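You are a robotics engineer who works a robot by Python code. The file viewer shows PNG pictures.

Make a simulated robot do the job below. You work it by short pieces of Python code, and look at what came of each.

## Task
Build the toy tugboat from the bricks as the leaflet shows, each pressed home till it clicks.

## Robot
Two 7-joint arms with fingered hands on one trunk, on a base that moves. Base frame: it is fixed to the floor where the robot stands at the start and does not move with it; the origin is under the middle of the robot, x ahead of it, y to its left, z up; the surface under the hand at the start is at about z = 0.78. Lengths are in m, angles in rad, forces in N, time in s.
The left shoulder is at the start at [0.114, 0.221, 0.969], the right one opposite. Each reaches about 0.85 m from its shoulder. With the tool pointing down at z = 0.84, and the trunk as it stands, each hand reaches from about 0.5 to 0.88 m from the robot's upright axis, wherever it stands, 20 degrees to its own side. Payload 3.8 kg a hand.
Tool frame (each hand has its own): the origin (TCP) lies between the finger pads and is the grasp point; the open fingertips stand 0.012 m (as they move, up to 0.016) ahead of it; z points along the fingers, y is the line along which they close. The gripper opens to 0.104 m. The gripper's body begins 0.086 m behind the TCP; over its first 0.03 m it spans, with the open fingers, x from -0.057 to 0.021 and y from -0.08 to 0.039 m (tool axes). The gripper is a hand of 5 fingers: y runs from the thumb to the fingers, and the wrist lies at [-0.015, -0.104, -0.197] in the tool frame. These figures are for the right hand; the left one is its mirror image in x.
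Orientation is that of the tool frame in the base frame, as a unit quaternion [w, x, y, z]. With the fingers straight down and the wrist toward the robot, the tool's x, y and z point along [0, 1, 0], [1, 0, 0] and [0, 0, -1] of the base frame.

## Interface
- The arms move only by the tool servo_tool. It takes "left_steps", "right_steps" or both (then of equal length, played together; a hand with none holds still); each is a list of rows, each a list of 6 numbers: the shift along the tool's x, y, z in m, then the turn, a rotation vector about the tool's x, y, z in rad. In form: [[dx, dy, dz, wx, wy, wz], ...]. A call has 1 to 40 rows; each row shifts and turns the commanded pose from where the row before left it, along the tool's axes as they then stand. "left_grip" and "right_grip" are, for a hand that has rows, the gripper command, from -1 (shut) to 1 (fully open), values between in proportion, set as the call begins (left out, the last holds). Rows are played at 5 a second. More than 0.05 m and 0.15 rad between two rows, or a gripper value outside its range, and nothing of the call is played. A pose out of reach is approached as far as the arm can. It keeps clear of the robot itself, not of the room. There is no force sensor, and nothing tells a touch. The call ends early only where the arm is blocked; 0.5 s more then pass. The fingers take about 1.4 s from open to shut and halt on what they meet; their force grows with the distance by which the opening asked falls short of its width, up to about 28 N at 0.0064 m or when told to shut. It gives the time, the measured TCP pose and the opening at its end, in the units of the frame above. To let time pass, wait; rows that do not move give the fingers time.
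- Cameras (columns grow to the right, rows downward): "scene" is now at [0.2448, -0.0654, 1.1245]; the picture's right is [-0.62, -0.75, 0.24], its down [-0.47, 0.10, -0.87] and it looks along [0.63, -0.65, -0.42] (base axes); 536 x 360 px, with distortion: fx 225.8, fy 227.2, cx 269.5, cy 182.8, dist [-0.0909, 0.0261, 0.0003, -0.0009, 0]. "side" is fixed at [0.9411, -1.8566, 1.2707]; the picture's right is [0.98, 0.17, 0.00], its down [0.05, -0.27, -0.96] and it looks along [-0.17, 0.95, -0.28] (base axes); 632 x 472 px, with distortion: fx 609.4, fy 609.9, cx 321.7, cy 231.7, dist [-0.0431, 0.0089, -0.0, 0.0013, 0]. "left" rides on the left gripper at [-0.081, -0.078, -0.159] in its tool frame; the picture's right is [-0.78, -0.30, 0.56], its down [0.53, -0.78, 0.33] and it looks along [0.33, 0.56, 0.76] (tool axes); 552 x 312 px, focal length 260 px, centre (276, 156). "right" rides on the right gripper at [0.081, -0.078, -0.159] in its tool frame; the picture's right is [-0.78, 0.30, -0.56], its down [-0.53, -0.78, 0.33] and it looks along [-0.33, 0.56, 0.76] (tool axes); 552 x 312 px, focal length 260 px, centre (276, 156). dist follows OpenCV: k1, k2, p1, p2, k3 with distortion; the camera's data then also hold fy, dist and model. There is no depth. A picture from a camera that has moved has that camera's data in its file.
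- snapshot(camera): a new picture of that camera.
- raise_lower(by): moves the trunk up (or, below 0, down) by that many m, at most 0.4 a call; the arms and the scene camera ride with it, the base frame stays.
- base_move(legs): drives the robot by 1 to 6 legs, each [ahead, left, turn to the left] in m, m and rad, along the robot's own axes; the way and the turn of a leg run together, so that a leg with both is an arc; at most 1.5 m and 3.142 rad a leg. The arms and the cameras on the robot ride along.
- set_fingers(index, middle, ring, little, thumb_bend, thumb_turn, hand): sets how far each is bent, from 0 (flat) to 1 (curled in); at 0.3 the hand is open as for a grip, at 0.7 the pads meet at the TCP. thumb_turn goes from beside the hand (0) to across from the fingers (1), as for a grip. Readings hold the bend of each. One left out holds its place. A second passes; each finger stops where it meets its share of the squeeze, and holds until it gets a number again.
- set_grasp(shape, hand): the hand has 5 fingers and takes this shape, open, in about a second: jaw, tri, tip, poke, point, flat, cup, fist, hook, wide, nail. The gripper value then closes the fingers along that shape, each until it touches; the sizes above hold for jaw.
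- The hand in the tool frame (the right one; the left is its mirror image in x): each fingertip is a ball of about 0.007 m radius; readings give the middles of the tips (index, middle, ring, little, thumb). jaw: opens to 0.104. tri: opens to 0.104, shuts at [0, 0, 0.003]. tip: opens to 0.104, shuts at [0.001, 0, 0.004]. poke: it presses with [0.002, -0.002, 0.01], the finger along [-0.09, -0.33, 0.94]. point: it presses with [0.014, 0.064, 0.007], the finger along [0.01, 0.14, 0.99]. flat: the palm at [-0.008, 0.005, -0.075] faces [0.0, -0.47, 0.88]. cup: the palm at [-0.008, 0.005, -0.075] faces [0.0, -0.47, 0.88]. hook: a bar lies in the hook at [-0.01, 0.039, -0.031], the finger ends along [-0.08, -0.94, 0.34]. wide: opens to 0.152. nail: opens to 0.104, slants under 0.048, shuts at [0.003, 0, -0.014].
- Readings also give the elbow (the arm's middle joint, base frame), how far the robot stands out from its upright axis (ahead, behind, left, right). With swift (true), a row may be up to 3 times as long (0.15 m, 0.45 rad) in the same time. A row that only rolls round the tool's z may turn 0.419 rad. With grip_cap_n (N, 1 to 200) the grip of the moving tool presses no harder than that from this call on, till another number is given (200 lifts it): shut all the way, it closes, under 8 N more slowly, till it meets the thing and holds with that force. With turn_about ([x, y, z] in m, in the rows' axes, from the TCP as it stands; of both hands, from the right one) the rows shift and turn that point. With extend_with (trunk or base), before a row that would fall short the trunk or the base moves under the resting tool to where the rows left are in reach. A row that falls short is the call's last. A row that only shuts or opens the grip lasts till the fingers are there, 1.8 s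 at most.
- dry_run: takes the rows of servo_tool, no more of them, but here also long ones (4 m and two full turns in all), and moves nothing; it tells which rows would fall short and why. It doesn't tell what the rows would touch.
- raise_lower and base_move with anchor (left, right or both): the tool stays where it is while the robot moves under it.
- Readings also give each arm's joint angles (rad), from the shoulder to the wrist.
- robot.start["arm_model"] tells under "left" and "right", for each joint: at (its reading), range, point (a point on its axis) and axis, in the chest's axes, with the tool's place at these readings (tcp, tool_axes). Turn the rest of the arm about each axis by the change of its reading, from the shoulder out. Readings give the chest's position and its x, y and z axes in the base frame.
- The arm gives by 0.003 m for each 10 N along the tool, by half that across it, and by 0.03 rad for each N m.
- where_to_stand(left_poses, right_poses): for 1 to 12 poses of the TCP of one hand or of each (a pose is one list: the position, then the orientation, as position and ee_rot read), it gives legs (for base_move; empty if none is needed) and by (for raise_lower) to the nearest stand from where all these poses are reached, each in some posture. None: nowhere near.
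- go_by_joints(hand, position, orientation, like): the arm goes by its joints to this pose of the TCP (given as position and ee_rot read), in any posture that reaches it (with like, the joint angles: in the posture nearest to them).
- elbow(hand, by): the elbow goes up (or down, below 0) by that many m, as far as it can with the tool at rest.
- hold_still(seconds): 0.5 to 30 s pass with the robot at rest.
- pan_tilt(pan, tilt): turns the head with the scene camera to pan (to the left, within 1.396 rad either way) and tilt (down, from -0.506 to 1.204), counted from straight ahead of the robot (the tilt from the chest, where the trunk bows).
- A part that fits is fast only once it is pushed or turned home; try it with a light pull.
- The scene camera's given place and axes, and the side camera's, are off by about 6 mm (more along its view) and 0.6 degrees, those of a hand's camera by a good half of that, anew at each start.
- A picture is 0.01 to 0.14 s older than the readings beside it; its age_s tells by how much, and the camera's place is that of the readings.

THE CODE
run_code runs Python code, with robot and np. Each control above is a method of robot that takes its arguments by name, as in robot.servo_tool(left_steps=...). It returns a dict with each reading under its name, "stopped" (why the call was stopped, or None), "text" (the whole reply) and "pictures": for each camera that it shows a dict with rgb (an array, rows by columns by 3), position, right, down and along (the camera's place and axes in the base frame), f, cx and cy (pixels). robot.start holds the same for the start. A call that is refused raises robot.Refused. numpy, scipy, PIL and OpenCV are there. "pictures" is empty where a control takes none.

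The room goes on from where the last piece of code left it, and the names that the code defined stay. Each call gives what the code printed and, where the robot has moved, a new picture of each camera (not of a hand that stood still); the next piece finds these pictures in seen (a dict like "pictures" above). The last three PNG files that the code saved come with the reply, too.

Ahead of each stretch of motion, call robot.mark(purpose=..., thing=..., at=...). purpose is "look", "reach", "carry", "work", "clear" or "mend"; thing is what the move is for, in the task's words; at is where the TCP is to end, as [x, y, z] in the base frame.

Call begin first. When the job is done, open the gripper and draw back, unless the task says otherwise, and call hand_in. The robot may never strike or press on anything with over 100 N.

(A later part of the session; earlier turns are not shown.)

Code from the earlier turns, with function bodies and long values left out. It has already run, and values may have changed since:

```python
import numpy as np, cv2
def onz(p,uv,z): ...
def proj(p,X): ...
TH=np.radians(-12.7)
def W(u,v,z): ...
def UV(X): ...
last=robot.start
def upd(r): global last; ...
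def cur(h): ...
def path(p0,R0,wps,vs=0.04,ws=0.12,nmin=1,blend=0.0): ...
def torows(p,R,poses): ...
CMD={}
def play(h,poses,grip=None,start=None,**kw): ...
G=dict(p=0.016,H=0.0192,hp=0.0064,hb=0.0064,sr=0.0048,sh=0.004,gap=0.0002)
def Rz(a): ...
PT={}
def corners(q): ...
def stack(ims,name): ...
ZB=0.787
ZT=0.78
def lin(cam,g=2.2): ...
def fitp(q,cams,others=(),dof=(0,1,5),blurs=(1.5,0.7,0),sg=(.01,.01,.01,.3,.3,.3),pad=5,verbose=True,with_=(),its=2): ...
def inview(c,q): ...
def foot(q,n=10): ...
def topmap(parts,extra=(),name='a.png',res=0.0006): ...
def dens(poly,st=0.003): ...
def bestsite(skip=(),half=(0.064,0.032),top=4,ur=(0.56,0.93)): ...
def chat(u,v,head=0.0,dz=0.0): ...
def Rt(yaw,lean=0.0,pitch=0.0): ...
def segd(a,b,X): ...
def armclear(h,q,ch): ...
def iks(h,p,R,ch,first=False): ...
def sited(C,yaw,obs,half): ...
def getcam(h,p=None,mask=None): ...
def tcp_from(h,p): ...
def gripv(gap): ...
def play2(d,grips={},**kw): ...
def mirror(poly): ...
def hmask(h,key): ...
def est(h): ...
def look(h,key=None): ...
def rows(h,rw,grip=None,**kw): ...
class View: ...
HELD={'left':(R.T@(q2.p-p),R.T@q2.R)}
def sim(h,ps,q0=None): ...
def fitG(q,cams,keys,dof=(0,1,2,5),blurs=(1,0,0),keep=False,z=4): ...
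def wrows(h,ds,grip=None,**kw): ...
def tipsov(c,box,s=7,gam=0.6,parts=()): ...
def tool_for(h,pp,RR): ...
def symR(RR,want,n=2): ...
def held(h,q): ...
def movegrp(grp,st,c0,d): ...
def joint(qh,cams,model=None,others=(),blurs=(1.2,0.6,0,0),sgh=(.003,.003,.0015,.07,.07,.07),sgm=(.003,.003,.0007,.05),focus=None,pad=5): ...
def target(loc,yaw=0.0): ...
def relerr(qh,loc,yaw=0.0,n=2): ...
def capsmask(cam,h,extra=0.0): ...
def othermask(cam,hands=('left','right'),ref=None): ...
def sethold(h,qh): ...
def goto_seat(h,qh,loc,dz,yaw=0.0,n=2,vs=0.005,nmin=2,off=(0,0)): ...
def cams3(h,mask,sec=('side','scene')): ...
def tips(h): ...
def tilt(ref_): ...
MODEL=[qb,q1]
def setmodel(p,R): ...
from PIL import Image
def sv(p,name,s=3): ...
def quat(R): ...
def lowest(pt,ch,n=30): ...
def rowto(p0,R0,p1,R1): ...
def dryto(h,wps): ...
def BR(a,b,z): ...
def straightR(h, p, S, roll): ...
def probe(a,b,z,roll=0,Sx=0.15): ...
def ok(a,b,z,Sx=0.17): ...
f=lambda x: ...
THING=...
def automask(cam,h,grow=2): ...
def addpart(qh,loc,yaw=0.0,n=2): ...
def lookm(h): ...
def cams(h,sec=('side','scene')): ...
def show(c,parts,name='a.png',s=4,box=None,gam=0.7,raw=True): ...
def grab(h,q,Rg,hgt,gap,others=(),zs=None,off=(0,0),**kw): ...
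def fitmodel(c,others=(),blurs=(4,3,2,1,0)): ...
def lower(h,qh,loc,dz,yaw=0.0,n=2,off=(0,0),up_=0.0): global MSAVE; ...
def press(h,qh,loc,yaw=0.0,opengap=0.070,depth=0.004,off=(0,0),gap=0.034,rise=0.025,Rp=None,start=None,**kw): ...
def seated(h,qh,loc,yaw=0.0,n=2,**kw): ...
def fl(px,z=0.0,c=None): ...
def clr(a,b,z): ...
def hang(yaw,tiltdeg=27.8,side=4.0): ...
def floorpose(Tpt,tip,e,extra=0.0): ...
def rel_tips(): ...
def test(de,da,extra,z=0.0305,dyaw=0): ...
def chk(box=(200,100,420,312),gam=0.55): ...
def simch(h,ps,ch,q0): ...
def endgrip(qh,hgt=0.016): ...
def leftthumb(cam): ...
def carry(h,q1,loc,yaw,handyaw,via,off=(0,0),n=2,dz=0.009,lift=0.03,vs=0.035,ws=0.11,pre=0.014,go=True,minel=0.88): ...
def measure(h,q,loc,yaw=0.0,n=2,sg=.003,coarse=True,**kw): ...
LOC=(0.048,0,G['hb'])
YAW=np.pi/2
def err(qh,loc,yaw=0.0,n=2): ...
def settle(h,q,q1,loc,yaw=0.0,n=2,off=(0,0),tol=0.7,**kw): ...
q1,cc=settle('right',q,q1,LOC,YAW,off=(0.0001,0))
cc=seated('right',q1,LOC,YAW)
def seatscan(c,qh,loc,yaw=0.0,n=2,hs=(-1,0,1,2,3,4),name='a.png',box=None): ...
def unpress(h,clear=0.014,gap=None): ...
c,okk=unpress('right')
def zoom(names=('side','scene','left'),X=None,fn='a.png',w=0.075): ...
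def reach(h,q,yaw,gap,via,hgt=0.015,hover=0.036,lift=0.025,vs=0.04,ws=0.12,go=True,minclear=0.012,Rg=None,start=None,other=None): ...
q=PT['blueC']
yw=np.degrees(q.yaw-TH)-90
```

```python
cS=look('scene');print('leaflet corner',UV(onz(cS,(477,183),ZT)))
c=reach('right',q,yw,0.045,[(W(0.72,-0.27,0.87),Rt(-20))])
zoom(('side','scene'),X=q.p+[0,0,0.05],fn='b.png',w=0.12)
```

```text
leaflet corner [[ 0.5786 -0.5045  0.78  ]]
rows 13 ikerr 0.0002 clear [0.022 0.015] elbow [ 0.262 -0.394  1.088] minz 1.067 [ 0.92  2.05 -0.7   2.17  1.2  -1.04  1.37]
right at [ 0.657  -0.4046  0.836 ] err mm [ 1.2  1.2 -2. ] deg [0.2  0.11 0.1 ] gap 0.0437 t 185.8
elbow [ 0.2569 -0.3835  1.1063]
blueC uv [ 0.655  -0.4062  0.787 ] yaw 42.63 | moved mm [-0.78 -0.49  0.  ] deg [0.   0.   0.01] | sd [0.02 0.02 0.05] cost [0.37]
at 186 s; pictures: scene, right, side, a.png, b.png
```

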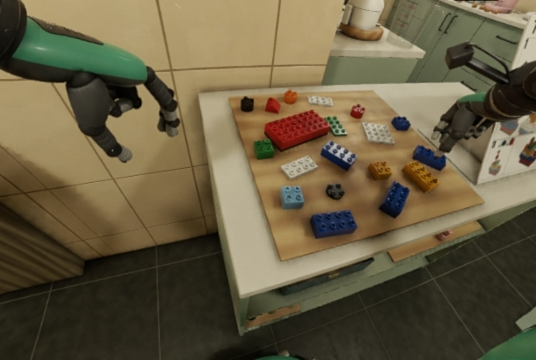

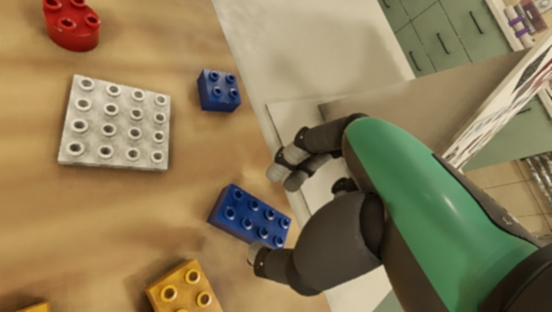

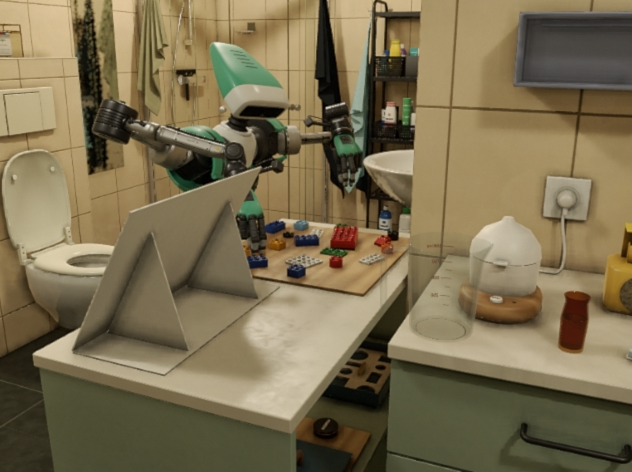

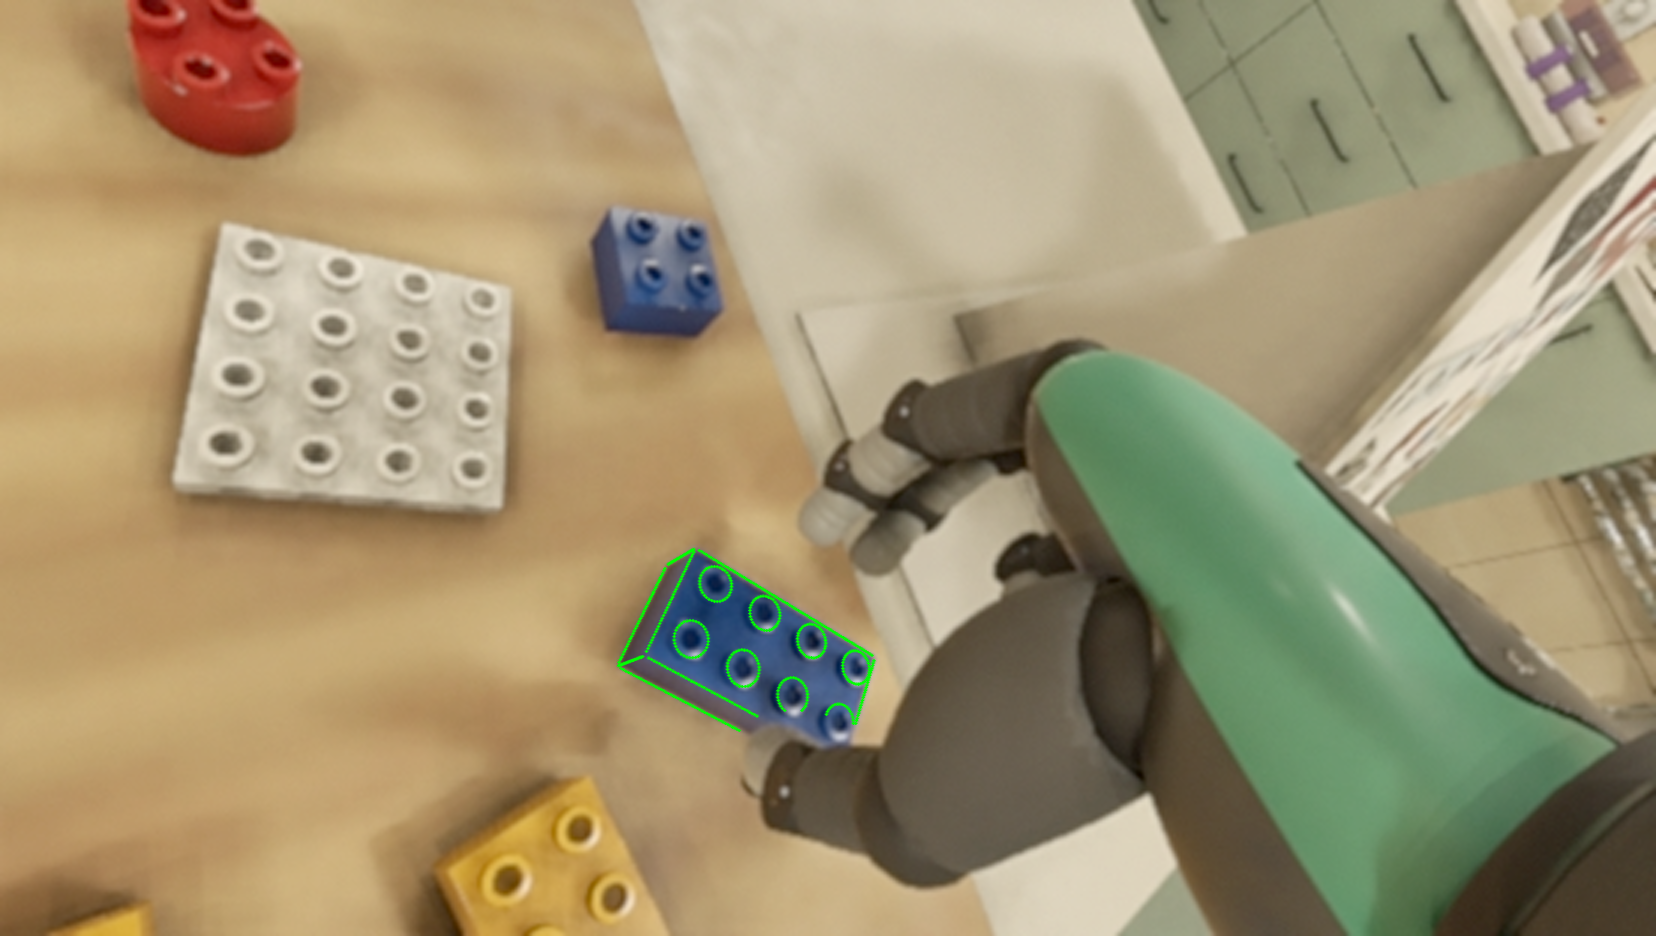

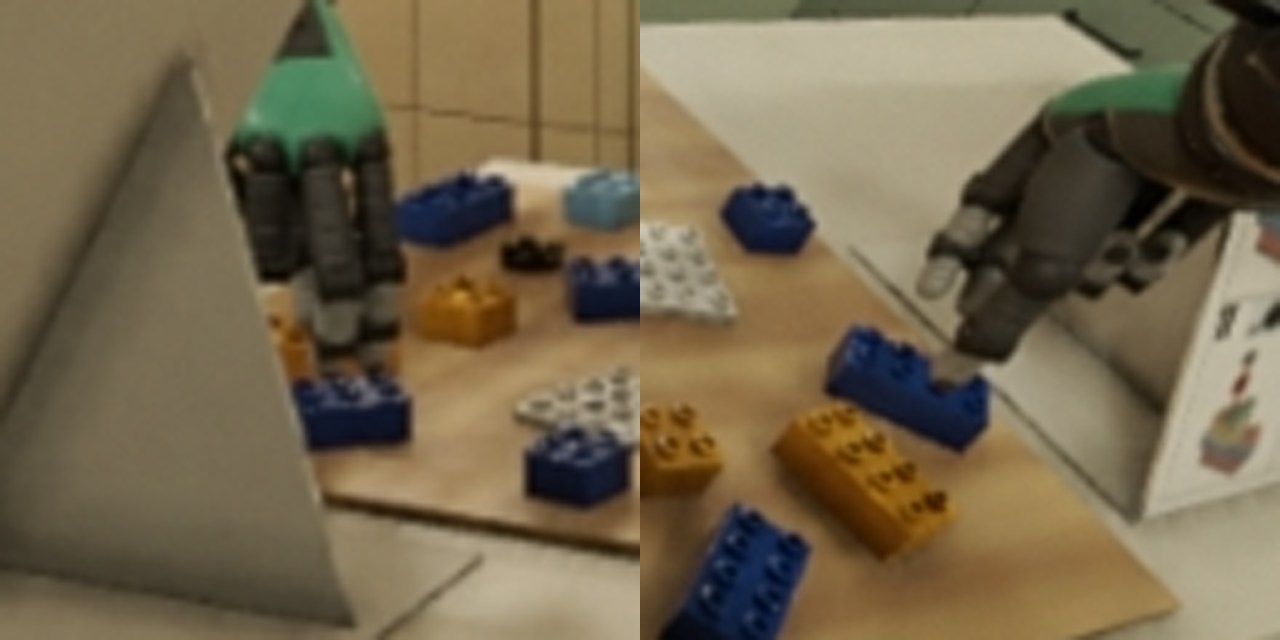

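```python
cS['mask']=othermask(cS,ref=MODEL[0].p)
Rg=Rt(np.degrees(q.yaw-TH)-90)
q1,c=grab('right',q,Rg,0.015,0.022);show(c,[q1],'b.png')
Z2=G['hb']+G['H'];LOC=(0.016,0.016,Z2);YAW=0.0
carry('right',q1,LOC,YAW,19,[(W(0.71,-0.29,0.85),Rt(-20))],lift=0.035)
q1,cc=measure('right',q,LOC,YAW);show(cc[0],MODEL+[q1])
```

```text
right at [ 0.6558 -0.4063  0.8033] err mm [ 0.7 -0.   1.3] deg [ 0.16 -0.3  -0.02] gap 0.0437 t 187.3
blueC uv [ 0.6551 -0.4055  0.787 ] yaw 42.48 | moved mm [0.08 0.74 0.  ] deg [ 0.    0.   -0.15] | sd [0.02 0.02 0.04] cost [0.27]
in tool [-0.1 -1.4 14.6] elbow [ 0.2604 -0.3861  1.0996]
right at [ 0.656  -0.406   0.8061] gap 0.0253 t 188.2
[[8.8, 17.9, 3.8], [-9.0, 18.5, 3.3], [-0.1, -19.3, 2.6]]
blueC uv [ 0.6548 -0.4068  0.787 ] yaw 44.05 | moved mm [-0.34 -1.33  0.  ] deg [-0.52 -0.64  1.57] | sd [0.04 0.03 0.11 0.13 0.06] cost [0.22]
held [-0.8  0.5 18.4]
rows 16 ikerr 0.0001 clear [0.024 0.018] elbow [ 0.412 -0.36   1.117] minz 1.042 [-0.13  2.17  0.53  2.06  1.62 -0.74  0.68]
NOT MOVED every row is in reach
Traceback (most recent call last):
  File "code128", line 6, in <module>
    carry('right',q1,LOC,YAW,19,[(W(0.71,-0.29,0.85),Rt(-20))],lift=0.035)
    ~~~~~^^^^^^^^^^^^^^^^^^^^^^^^^^^^^^^^^^^^^^^^^^^^^^^^^^^^^^^^^^^^^^^^^
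  File "code120", line 11, in carry
    if 'every row' not in t or s_[:,1:3].min()<0.02: print('NOT MOVED',t);raise SystemExit
                                                                          ^^^^^^^^^^^^^^^^
SystemExit
at 188 s; pictures: scene, right, side, b.png
```

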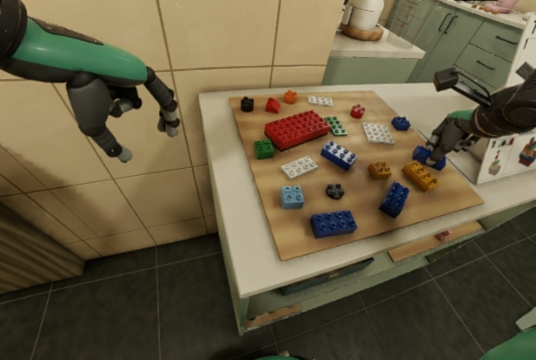

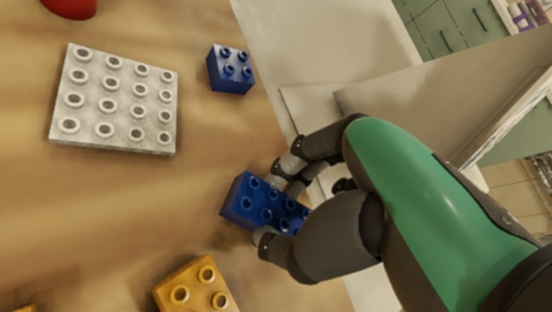

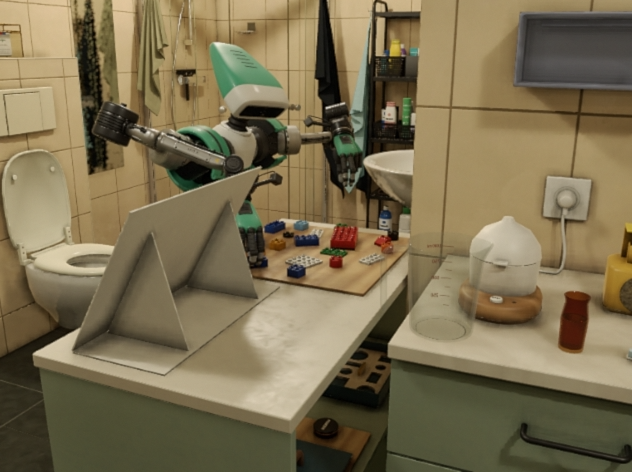

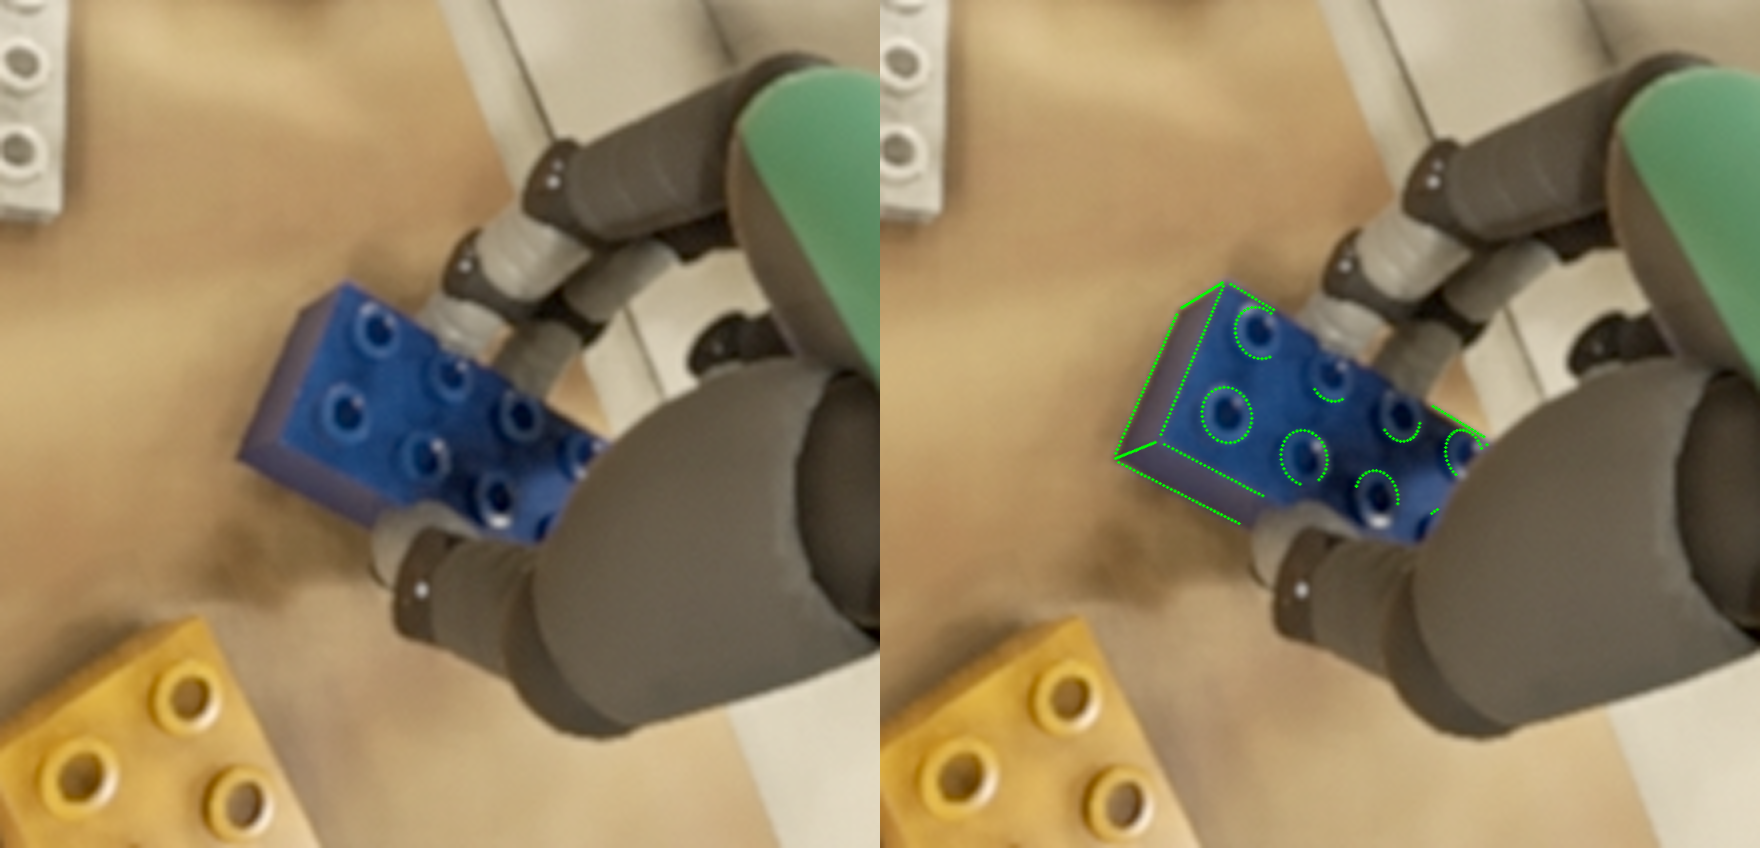

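```python
def carry(h,q1,loc,yaw,handyaw,via,off=(0,0),n=2,dz=0.009,lift=0.03,vs=0.035,ws=0.11,pre=0.014,go=True,other=None):
    tp,TR=target(loc,yaw);st=est(h)
    TR=symR(TR,Rt(handyaw)@HELD[h][1],n);o=MODEL[0].R@[off[0],off[1],0]
    ph,Rh=tool_for(h,tp+[0,0,dz]+o,TR)
    pm,Rm=tool_for(h,tp+[0,0,dz+pre]+o*2.5,TR)
    ps=path(*st,([(st[0]+[0,0,lift],st[1])] if lift else [])+via+[(pm,Rm)],vs=vs,ws=ws)
    ps=ps+[(pm+(ph-pm)*f,Rh) for f in (0.45,0.85,1.0)]
    s_,qq=sim(h,ps);print('rows',len(ps),'ikerr',s_[:,0].max().round(4),'clear',s_[:,1:3].min(0).round(3),'elbow',s_[-1,3:].round(3),'minz',s_[:,5].min().round(3),qq.round(2))
    a={h+'_steps':torows(*st,ps)}
    if other is not None:
        oh=other[0];a[oh+'_steps']=torows(*cur(oh),other[1]);n_=max(len(v) for v in a.values());a={k:v+[[0.]*6]*(n_-len(v)) for k,v in a.items()}
    t=robot.dry_run(**a)['text'].split('\n')[0]
    if 'every row' not in t or s_[:,1:3].min()<0.012: raise RuntimeError('NOT MOVED '+t)
    if not go: return ps
    robot.mark(purpose='carry',thing=THING[q1.name],at=[float(x) for x in ph-[0,0,dz-0.003]])
    if other is not None and len(other)>2 and other[2] is not None: a[oh+'_grip']=gripv(other[2])
    r=upd(robot.servo_tool(**a));CMD[h]=ps[-1];print(h,UV(cur(h)[0]),'t',r['clock'],tips(h),'elbow',UV(r[h+'_elbow']))
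carry('right',q1,LOC,YAW,19,[(W(0.71,-0.29,0.85),Rt(-20))],lift=0.035)
q1,cc=measure('right',q,LOC,YAW);show(cc[0],MODEL+[q1])
```

```text
rows 16 ikerr 0.0001 clear [0.024 0.018] elbow [ 0.412 -0.36   1.117] minz 1.042 [-0.13  2.17  0.53  2.06  1.62 -0.74  0.68]
right [ 0.7641 -0.1302  0.8382] t 192.0 [[8.0, 17.4, 5.6], [-7.5, 18.4, 3.2], [-0.3, -20.2, 2.0]] elbow [ 0.4113 -0.3586  1.1182]
model [ 0.7863 -0.142   0.7889] 105.46 moved [-3.39  0.47  1.88] -3.08 | held moved [-1.83 -0.26  0.34] [-0.86  1.38  1.96] sd [0.08 0.07 0.14] [0.14 0.16 0.1 ] cams [ 0.1 -0.6 -2.   2.9] [0.37, 0.57, 0.4]
blueC vs seat (model axes) mm [0.43 5.32 5.91] deg [1.91 0.26 2.48]
held [-0.6 -1.6 18.1]
at 192 s; pictures: scene, right, side, a.png
```

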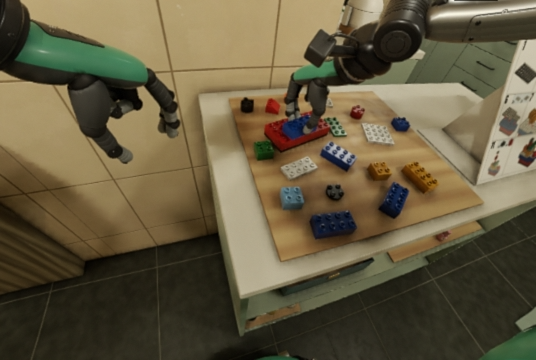

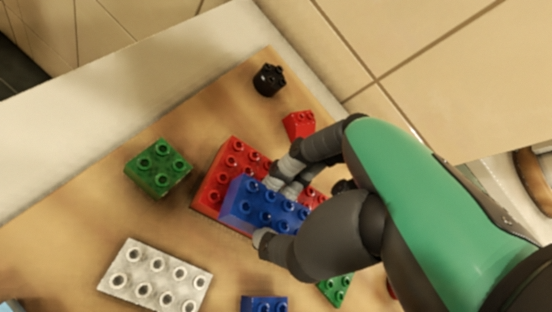

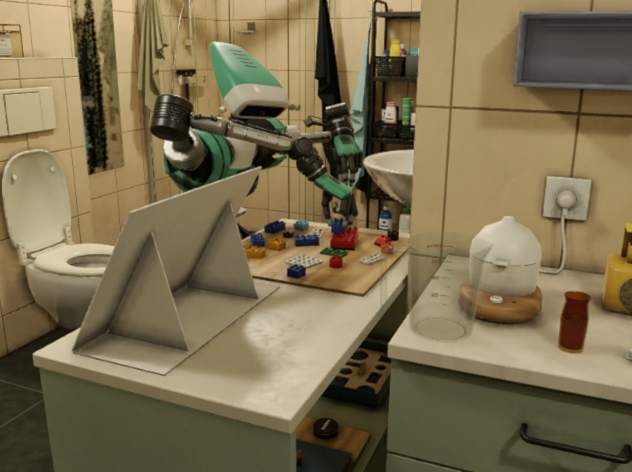

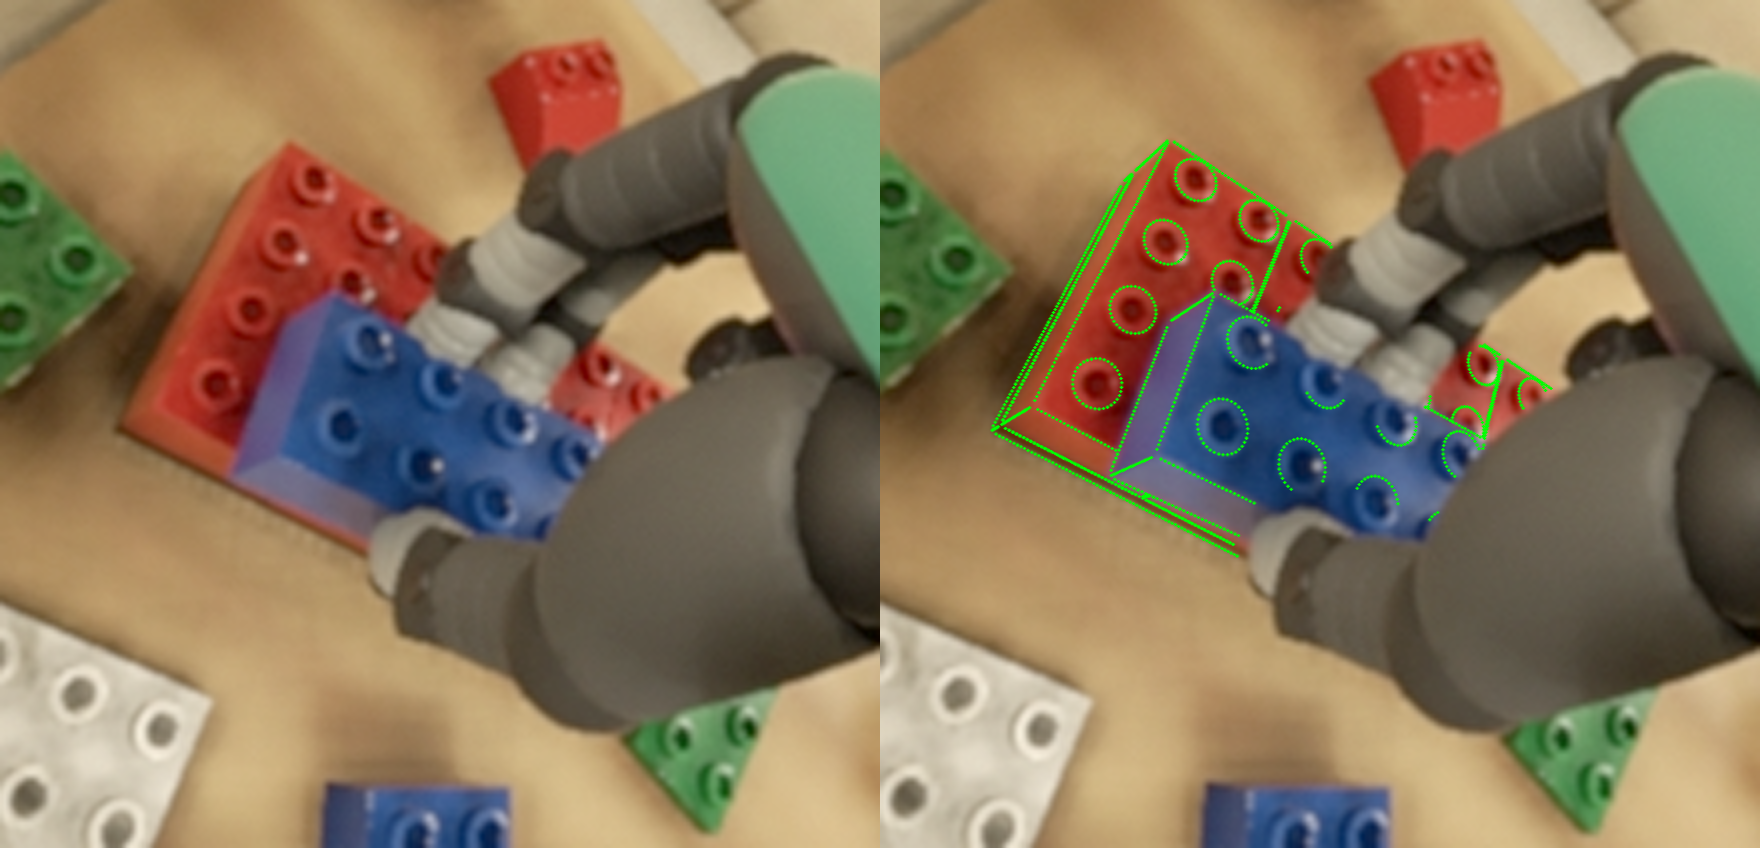

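```python
def settle(h,q,q1,loc,yaw=0.0,n=2,off=(0,0),zl=0.0022,**kw):
    for k in range(3):
        d,a=err(q1,loc,yaw,n)
        if np.hypot(d[0]-off[0]*1e3,d[1]-off[1]*1e3)<1.6 and d[2]<9.5 and abs(a[2])<3: break
        goto_seat(h,q1,loc,0.0073,yaw,n,vs=0.003,nmin=3,off=off);q1,cc=measure(h,q,loc,yaw,n,coarse=False,**kw)
    lower(h,q1,loc,zl,yaw,n,off=off,up_=max(0,0.0058-d[2]*1e-3));print(tips(h))
    q1,cc=measure(h,q,loc,yaw,n,coarse=False,**kw);show(cc[0],MODEL+[q1]);return q1,cc
q1,cc=settle('right',q,q1,LOC,YAW)
```

```text
right at [ 0.7694 -0.13    0.8389] err mm [ 1.6  0.1 -1. ] deg [-0.13 -0.21  0.01] gap 0.0199 t 193.3
model [ 0.7866 -0.1415  0.7869] 105.64 moved [ 0.31  0.43 -1.95] 0.18 | held moved [-0.67  0.    0.37] [-0.38  0.61 -0.28] sd [0.08 0.07 0.13] [0.13 0.15 0.09] cams [-1.2 -0.4 -4.8  1.8] [0.33, 0.57, 0.39]
blueC vs seat (model axes) mm [1.04 0.81 7.32] deg [ 0.58  0.4  -0.43]
held [-0.5 -2.4 17.7]
right at [ 0.7697 -0.1303  0.8348] err mm [ 1.  -0.4  2.3] deg [-0.09 -0.01  0.04] gap 0.0199 t 194.5
[[8.0, 17.4, 5.6], [-8.6, 18.4, 4.0], [-0.5, -21.3, 3.1]]
model [ 0.7879 -0.1414  0.7876] 105.79 moved [1.27 0.12 0.68] 0.15 | held moved [ 0.28 -0.16  0.33] [-0.81 -0.73 -0.13] sd [0.09 0.07 0.14] [0.14 0.18 0.1 ] cams [-0.9 -0.  -2.5  2.1] [0.33, 0.6, 0.41]
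blueC vs seat (model axes) mm [-0.78 -0.16  3.25] deg [-0.32  0.93 -0.29]
held [-0.9 -2.  17.4]
at 195 s; pictures: scene, right, side, a.png
```

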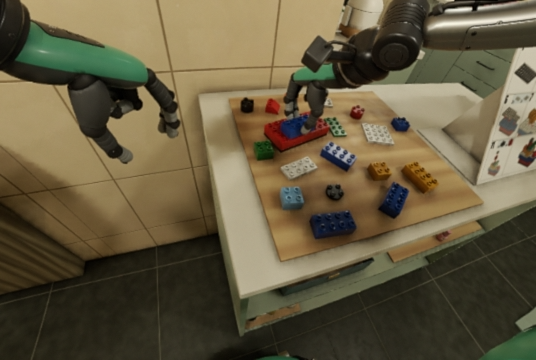

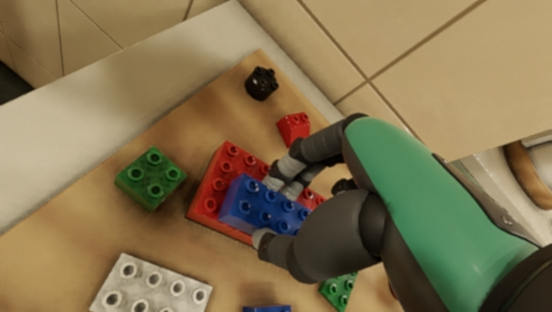

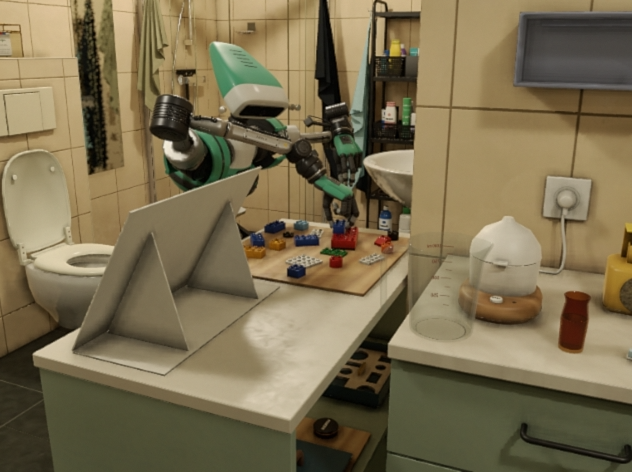

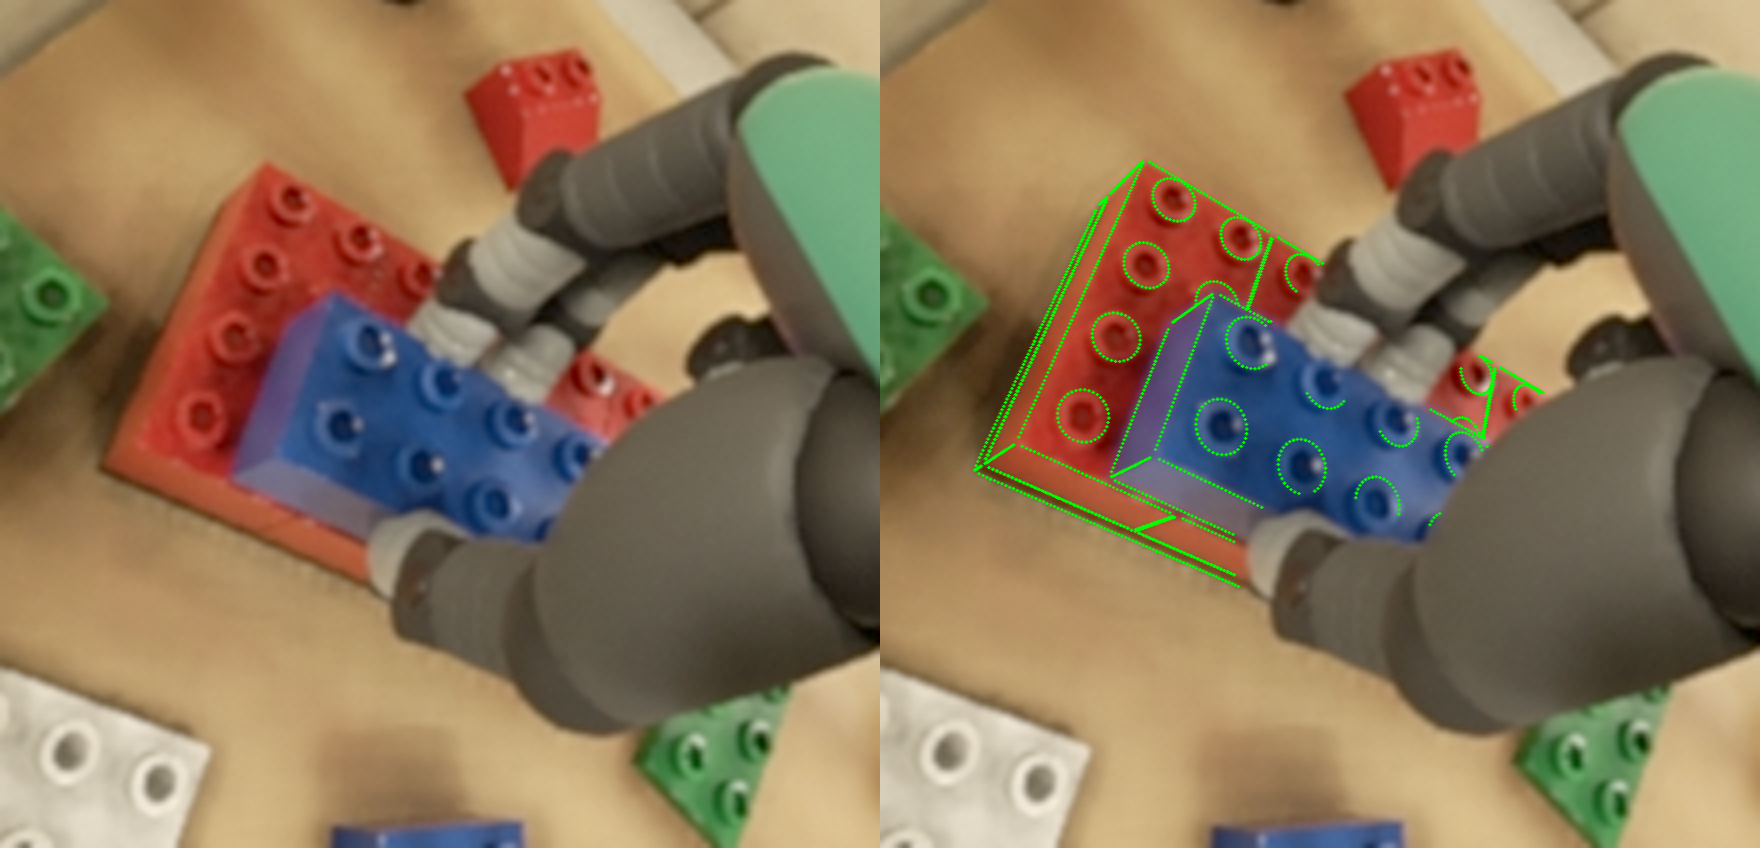

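```python
def finish(h,q1,loc,yaw=0.0,n=2,**kw):
    press(h,q1,loc,yaw,**kw)
    c=lookm(h);seatscan(c,q1,loc,yaw,n);return c
c=finish('right',q1,LOC,YAW,opengap=0.038,gap=0.0015)
zoom(X=MODEL[0].p+[0,0,0.03],fn='b.png')
```

```text
right at [ 0.7682 -0.1292  0.8573] err mm [0.1 1.2 0.5] deg [-0.09 -0.19  0.05] gap 0.0369 t 196.7
right at [ 0.7703 -0.1273  0.8453] err mm [ 2.2  3.1 17.5] deg [ 0.64 -1.6  -0.12] gap 0.0009 t 199.1
pressed: TCP over seated top 13.3 mm, lag 17.3 [[8.5, 6.8, 5.1], [-10.1, -6.1, -2.9], [-0.7, -12.7, 3.8]]
seat scan {-1: np.float64(0.387), 0: np.float64(0.377), 1: np.float64(0.36), 2: np.float64(0.352), 3: np.float64(0.352), 4: np.float64(0.361)}
at 199 s; pictures: scene, right, side, a.png, b.png
```

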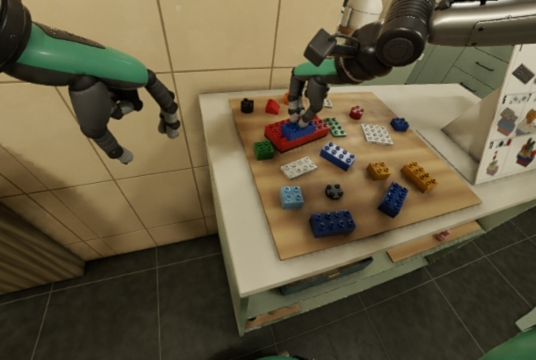

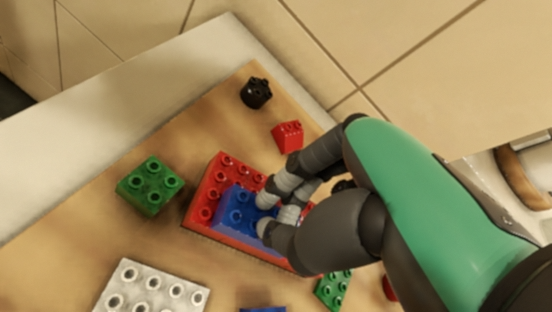

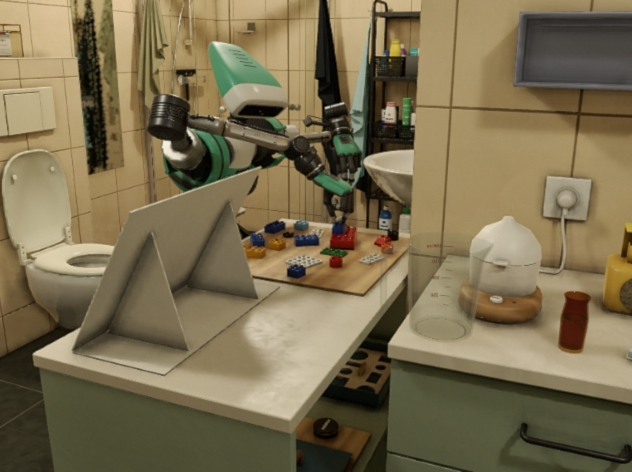

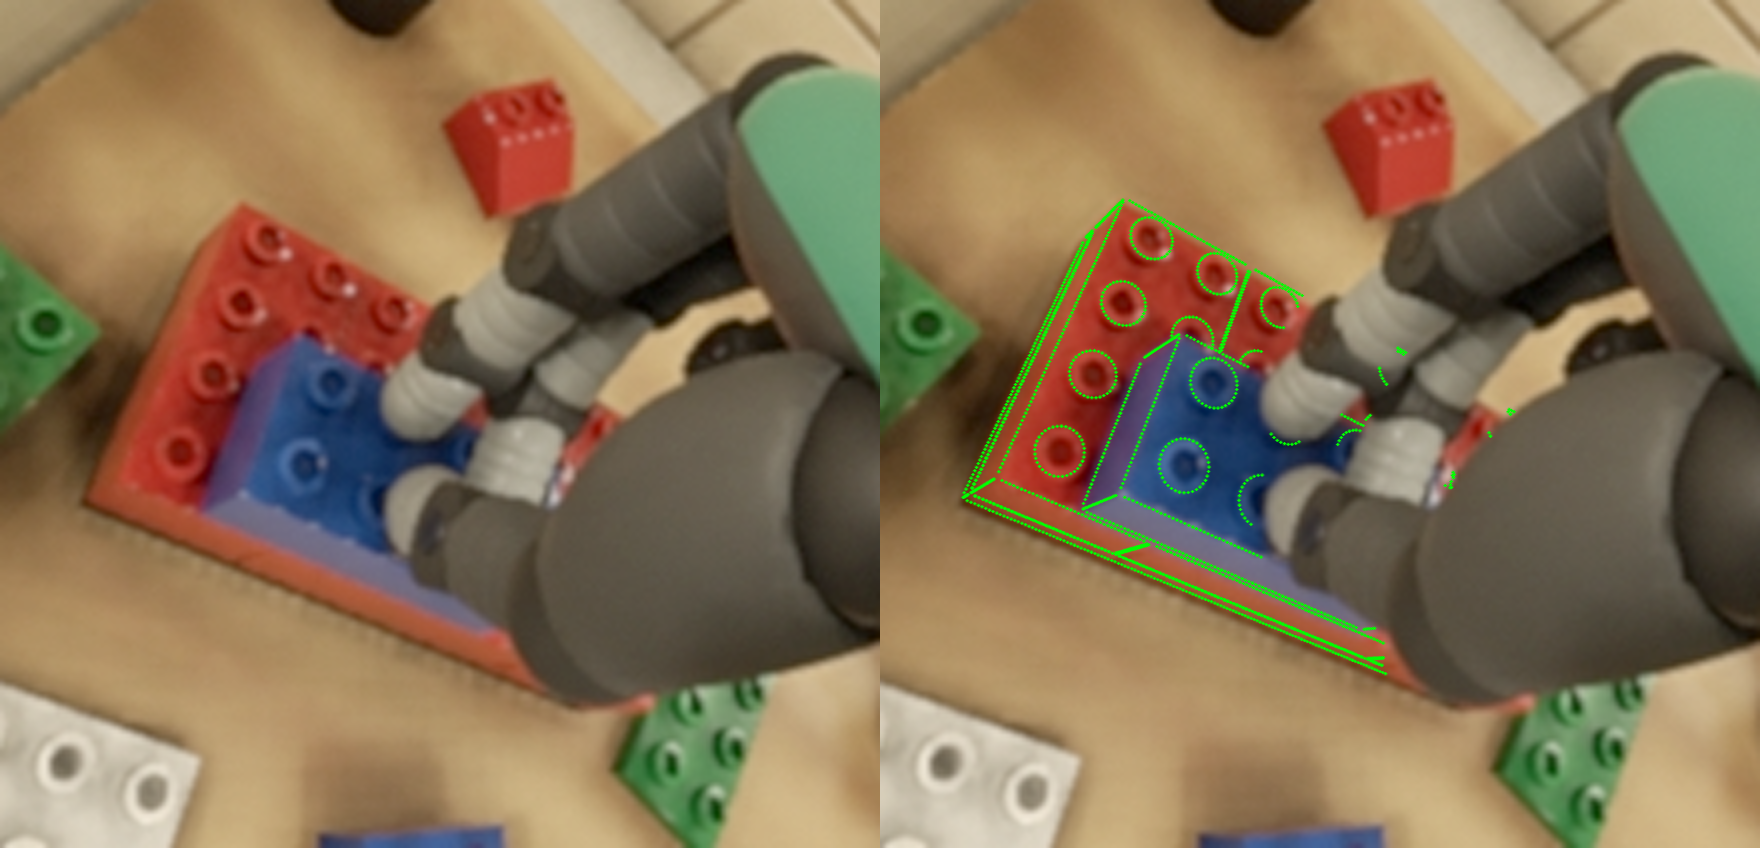

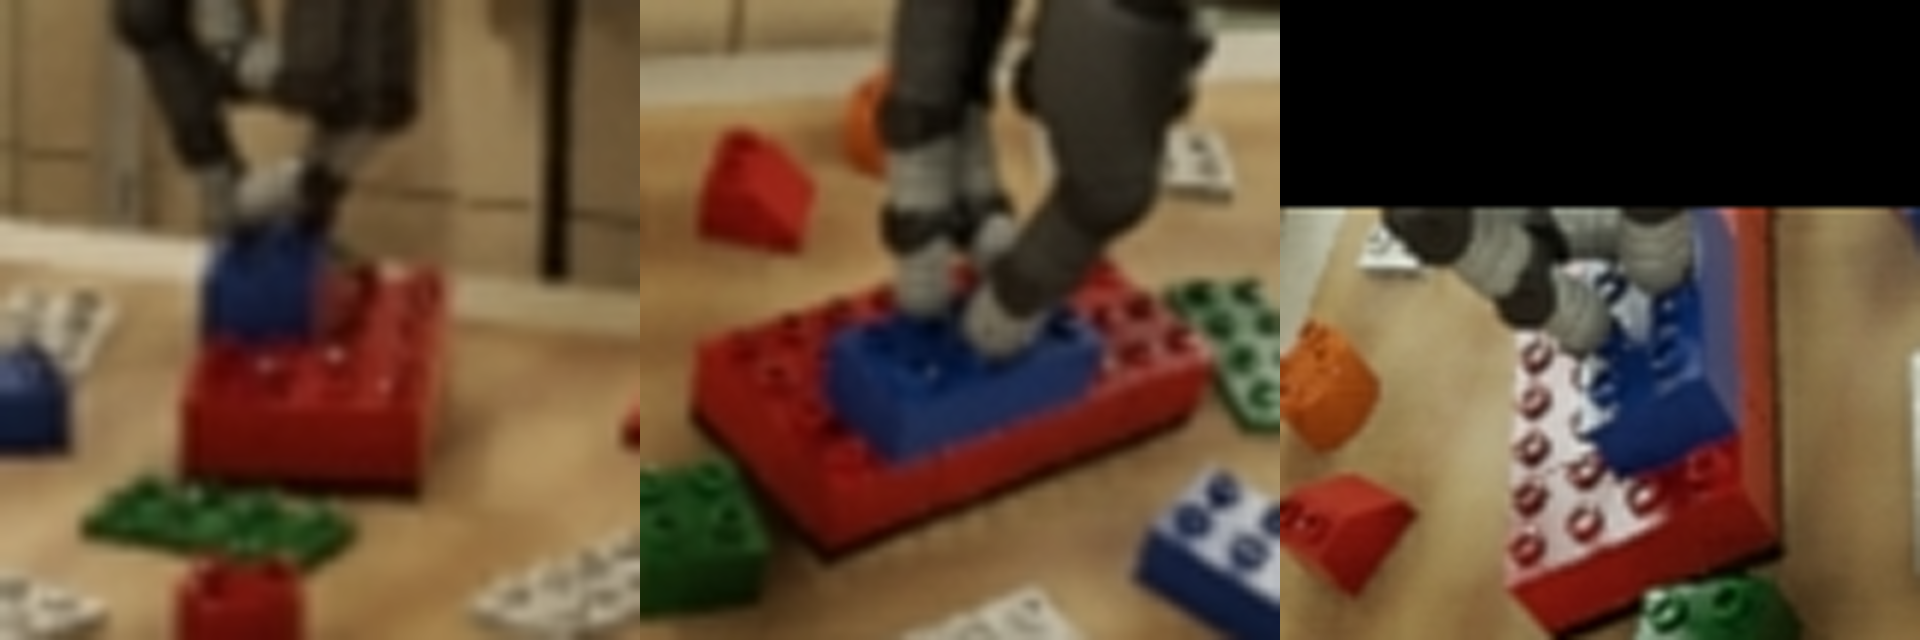

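```python
def deeper(h,d,q1,loc,yaw=0.0,n=2):
    st=CMD[h];play(h,[(st[0]-[0,0,d*0.5],st[1]),(st[0]-[0,0,d],st[1]),(st[0]-[0,0,d],st[1])],start=st)
    top=ZB+loc[2]+q1.h;print('TCP over seated top %.1f mm, lag %.1f'%((est(h)[0][2]-top)*1e3,(est(h)[0][2]-CMD[h][0][2])*1e3),tips(h))
    c=lookm(h);seatscan(c,q1,loc,yaw,n);return c
c=deeper('right',0.0035,q1,LOC,YAW)
zoom(X=MODEL[0].p+[0,0,0.03],fn='b.png')
```

```text
right at [ 0.7705 -0.1277  0.8452] err mm [ 2.4  2.6 20.9] deg [ 0.93 -1.78 -0.28] gap 0.0 t 200.1
TCP over seated top 12.2 mm, lag 19.7 [[10.7, 5.0, 3.7], [-10.1, -6.1, -2.9], [0.8, -13.9, 3.3]]
seat scan {-1: np.float64(0.48), 0: np.float64(0.49), 1: np.float64(0.483), 2: np.float64(0.489), 3: np.float64(0.506), 4: np.float64(0.515)}
at 200 s; pictures: scene, side, a.png, b.png
```

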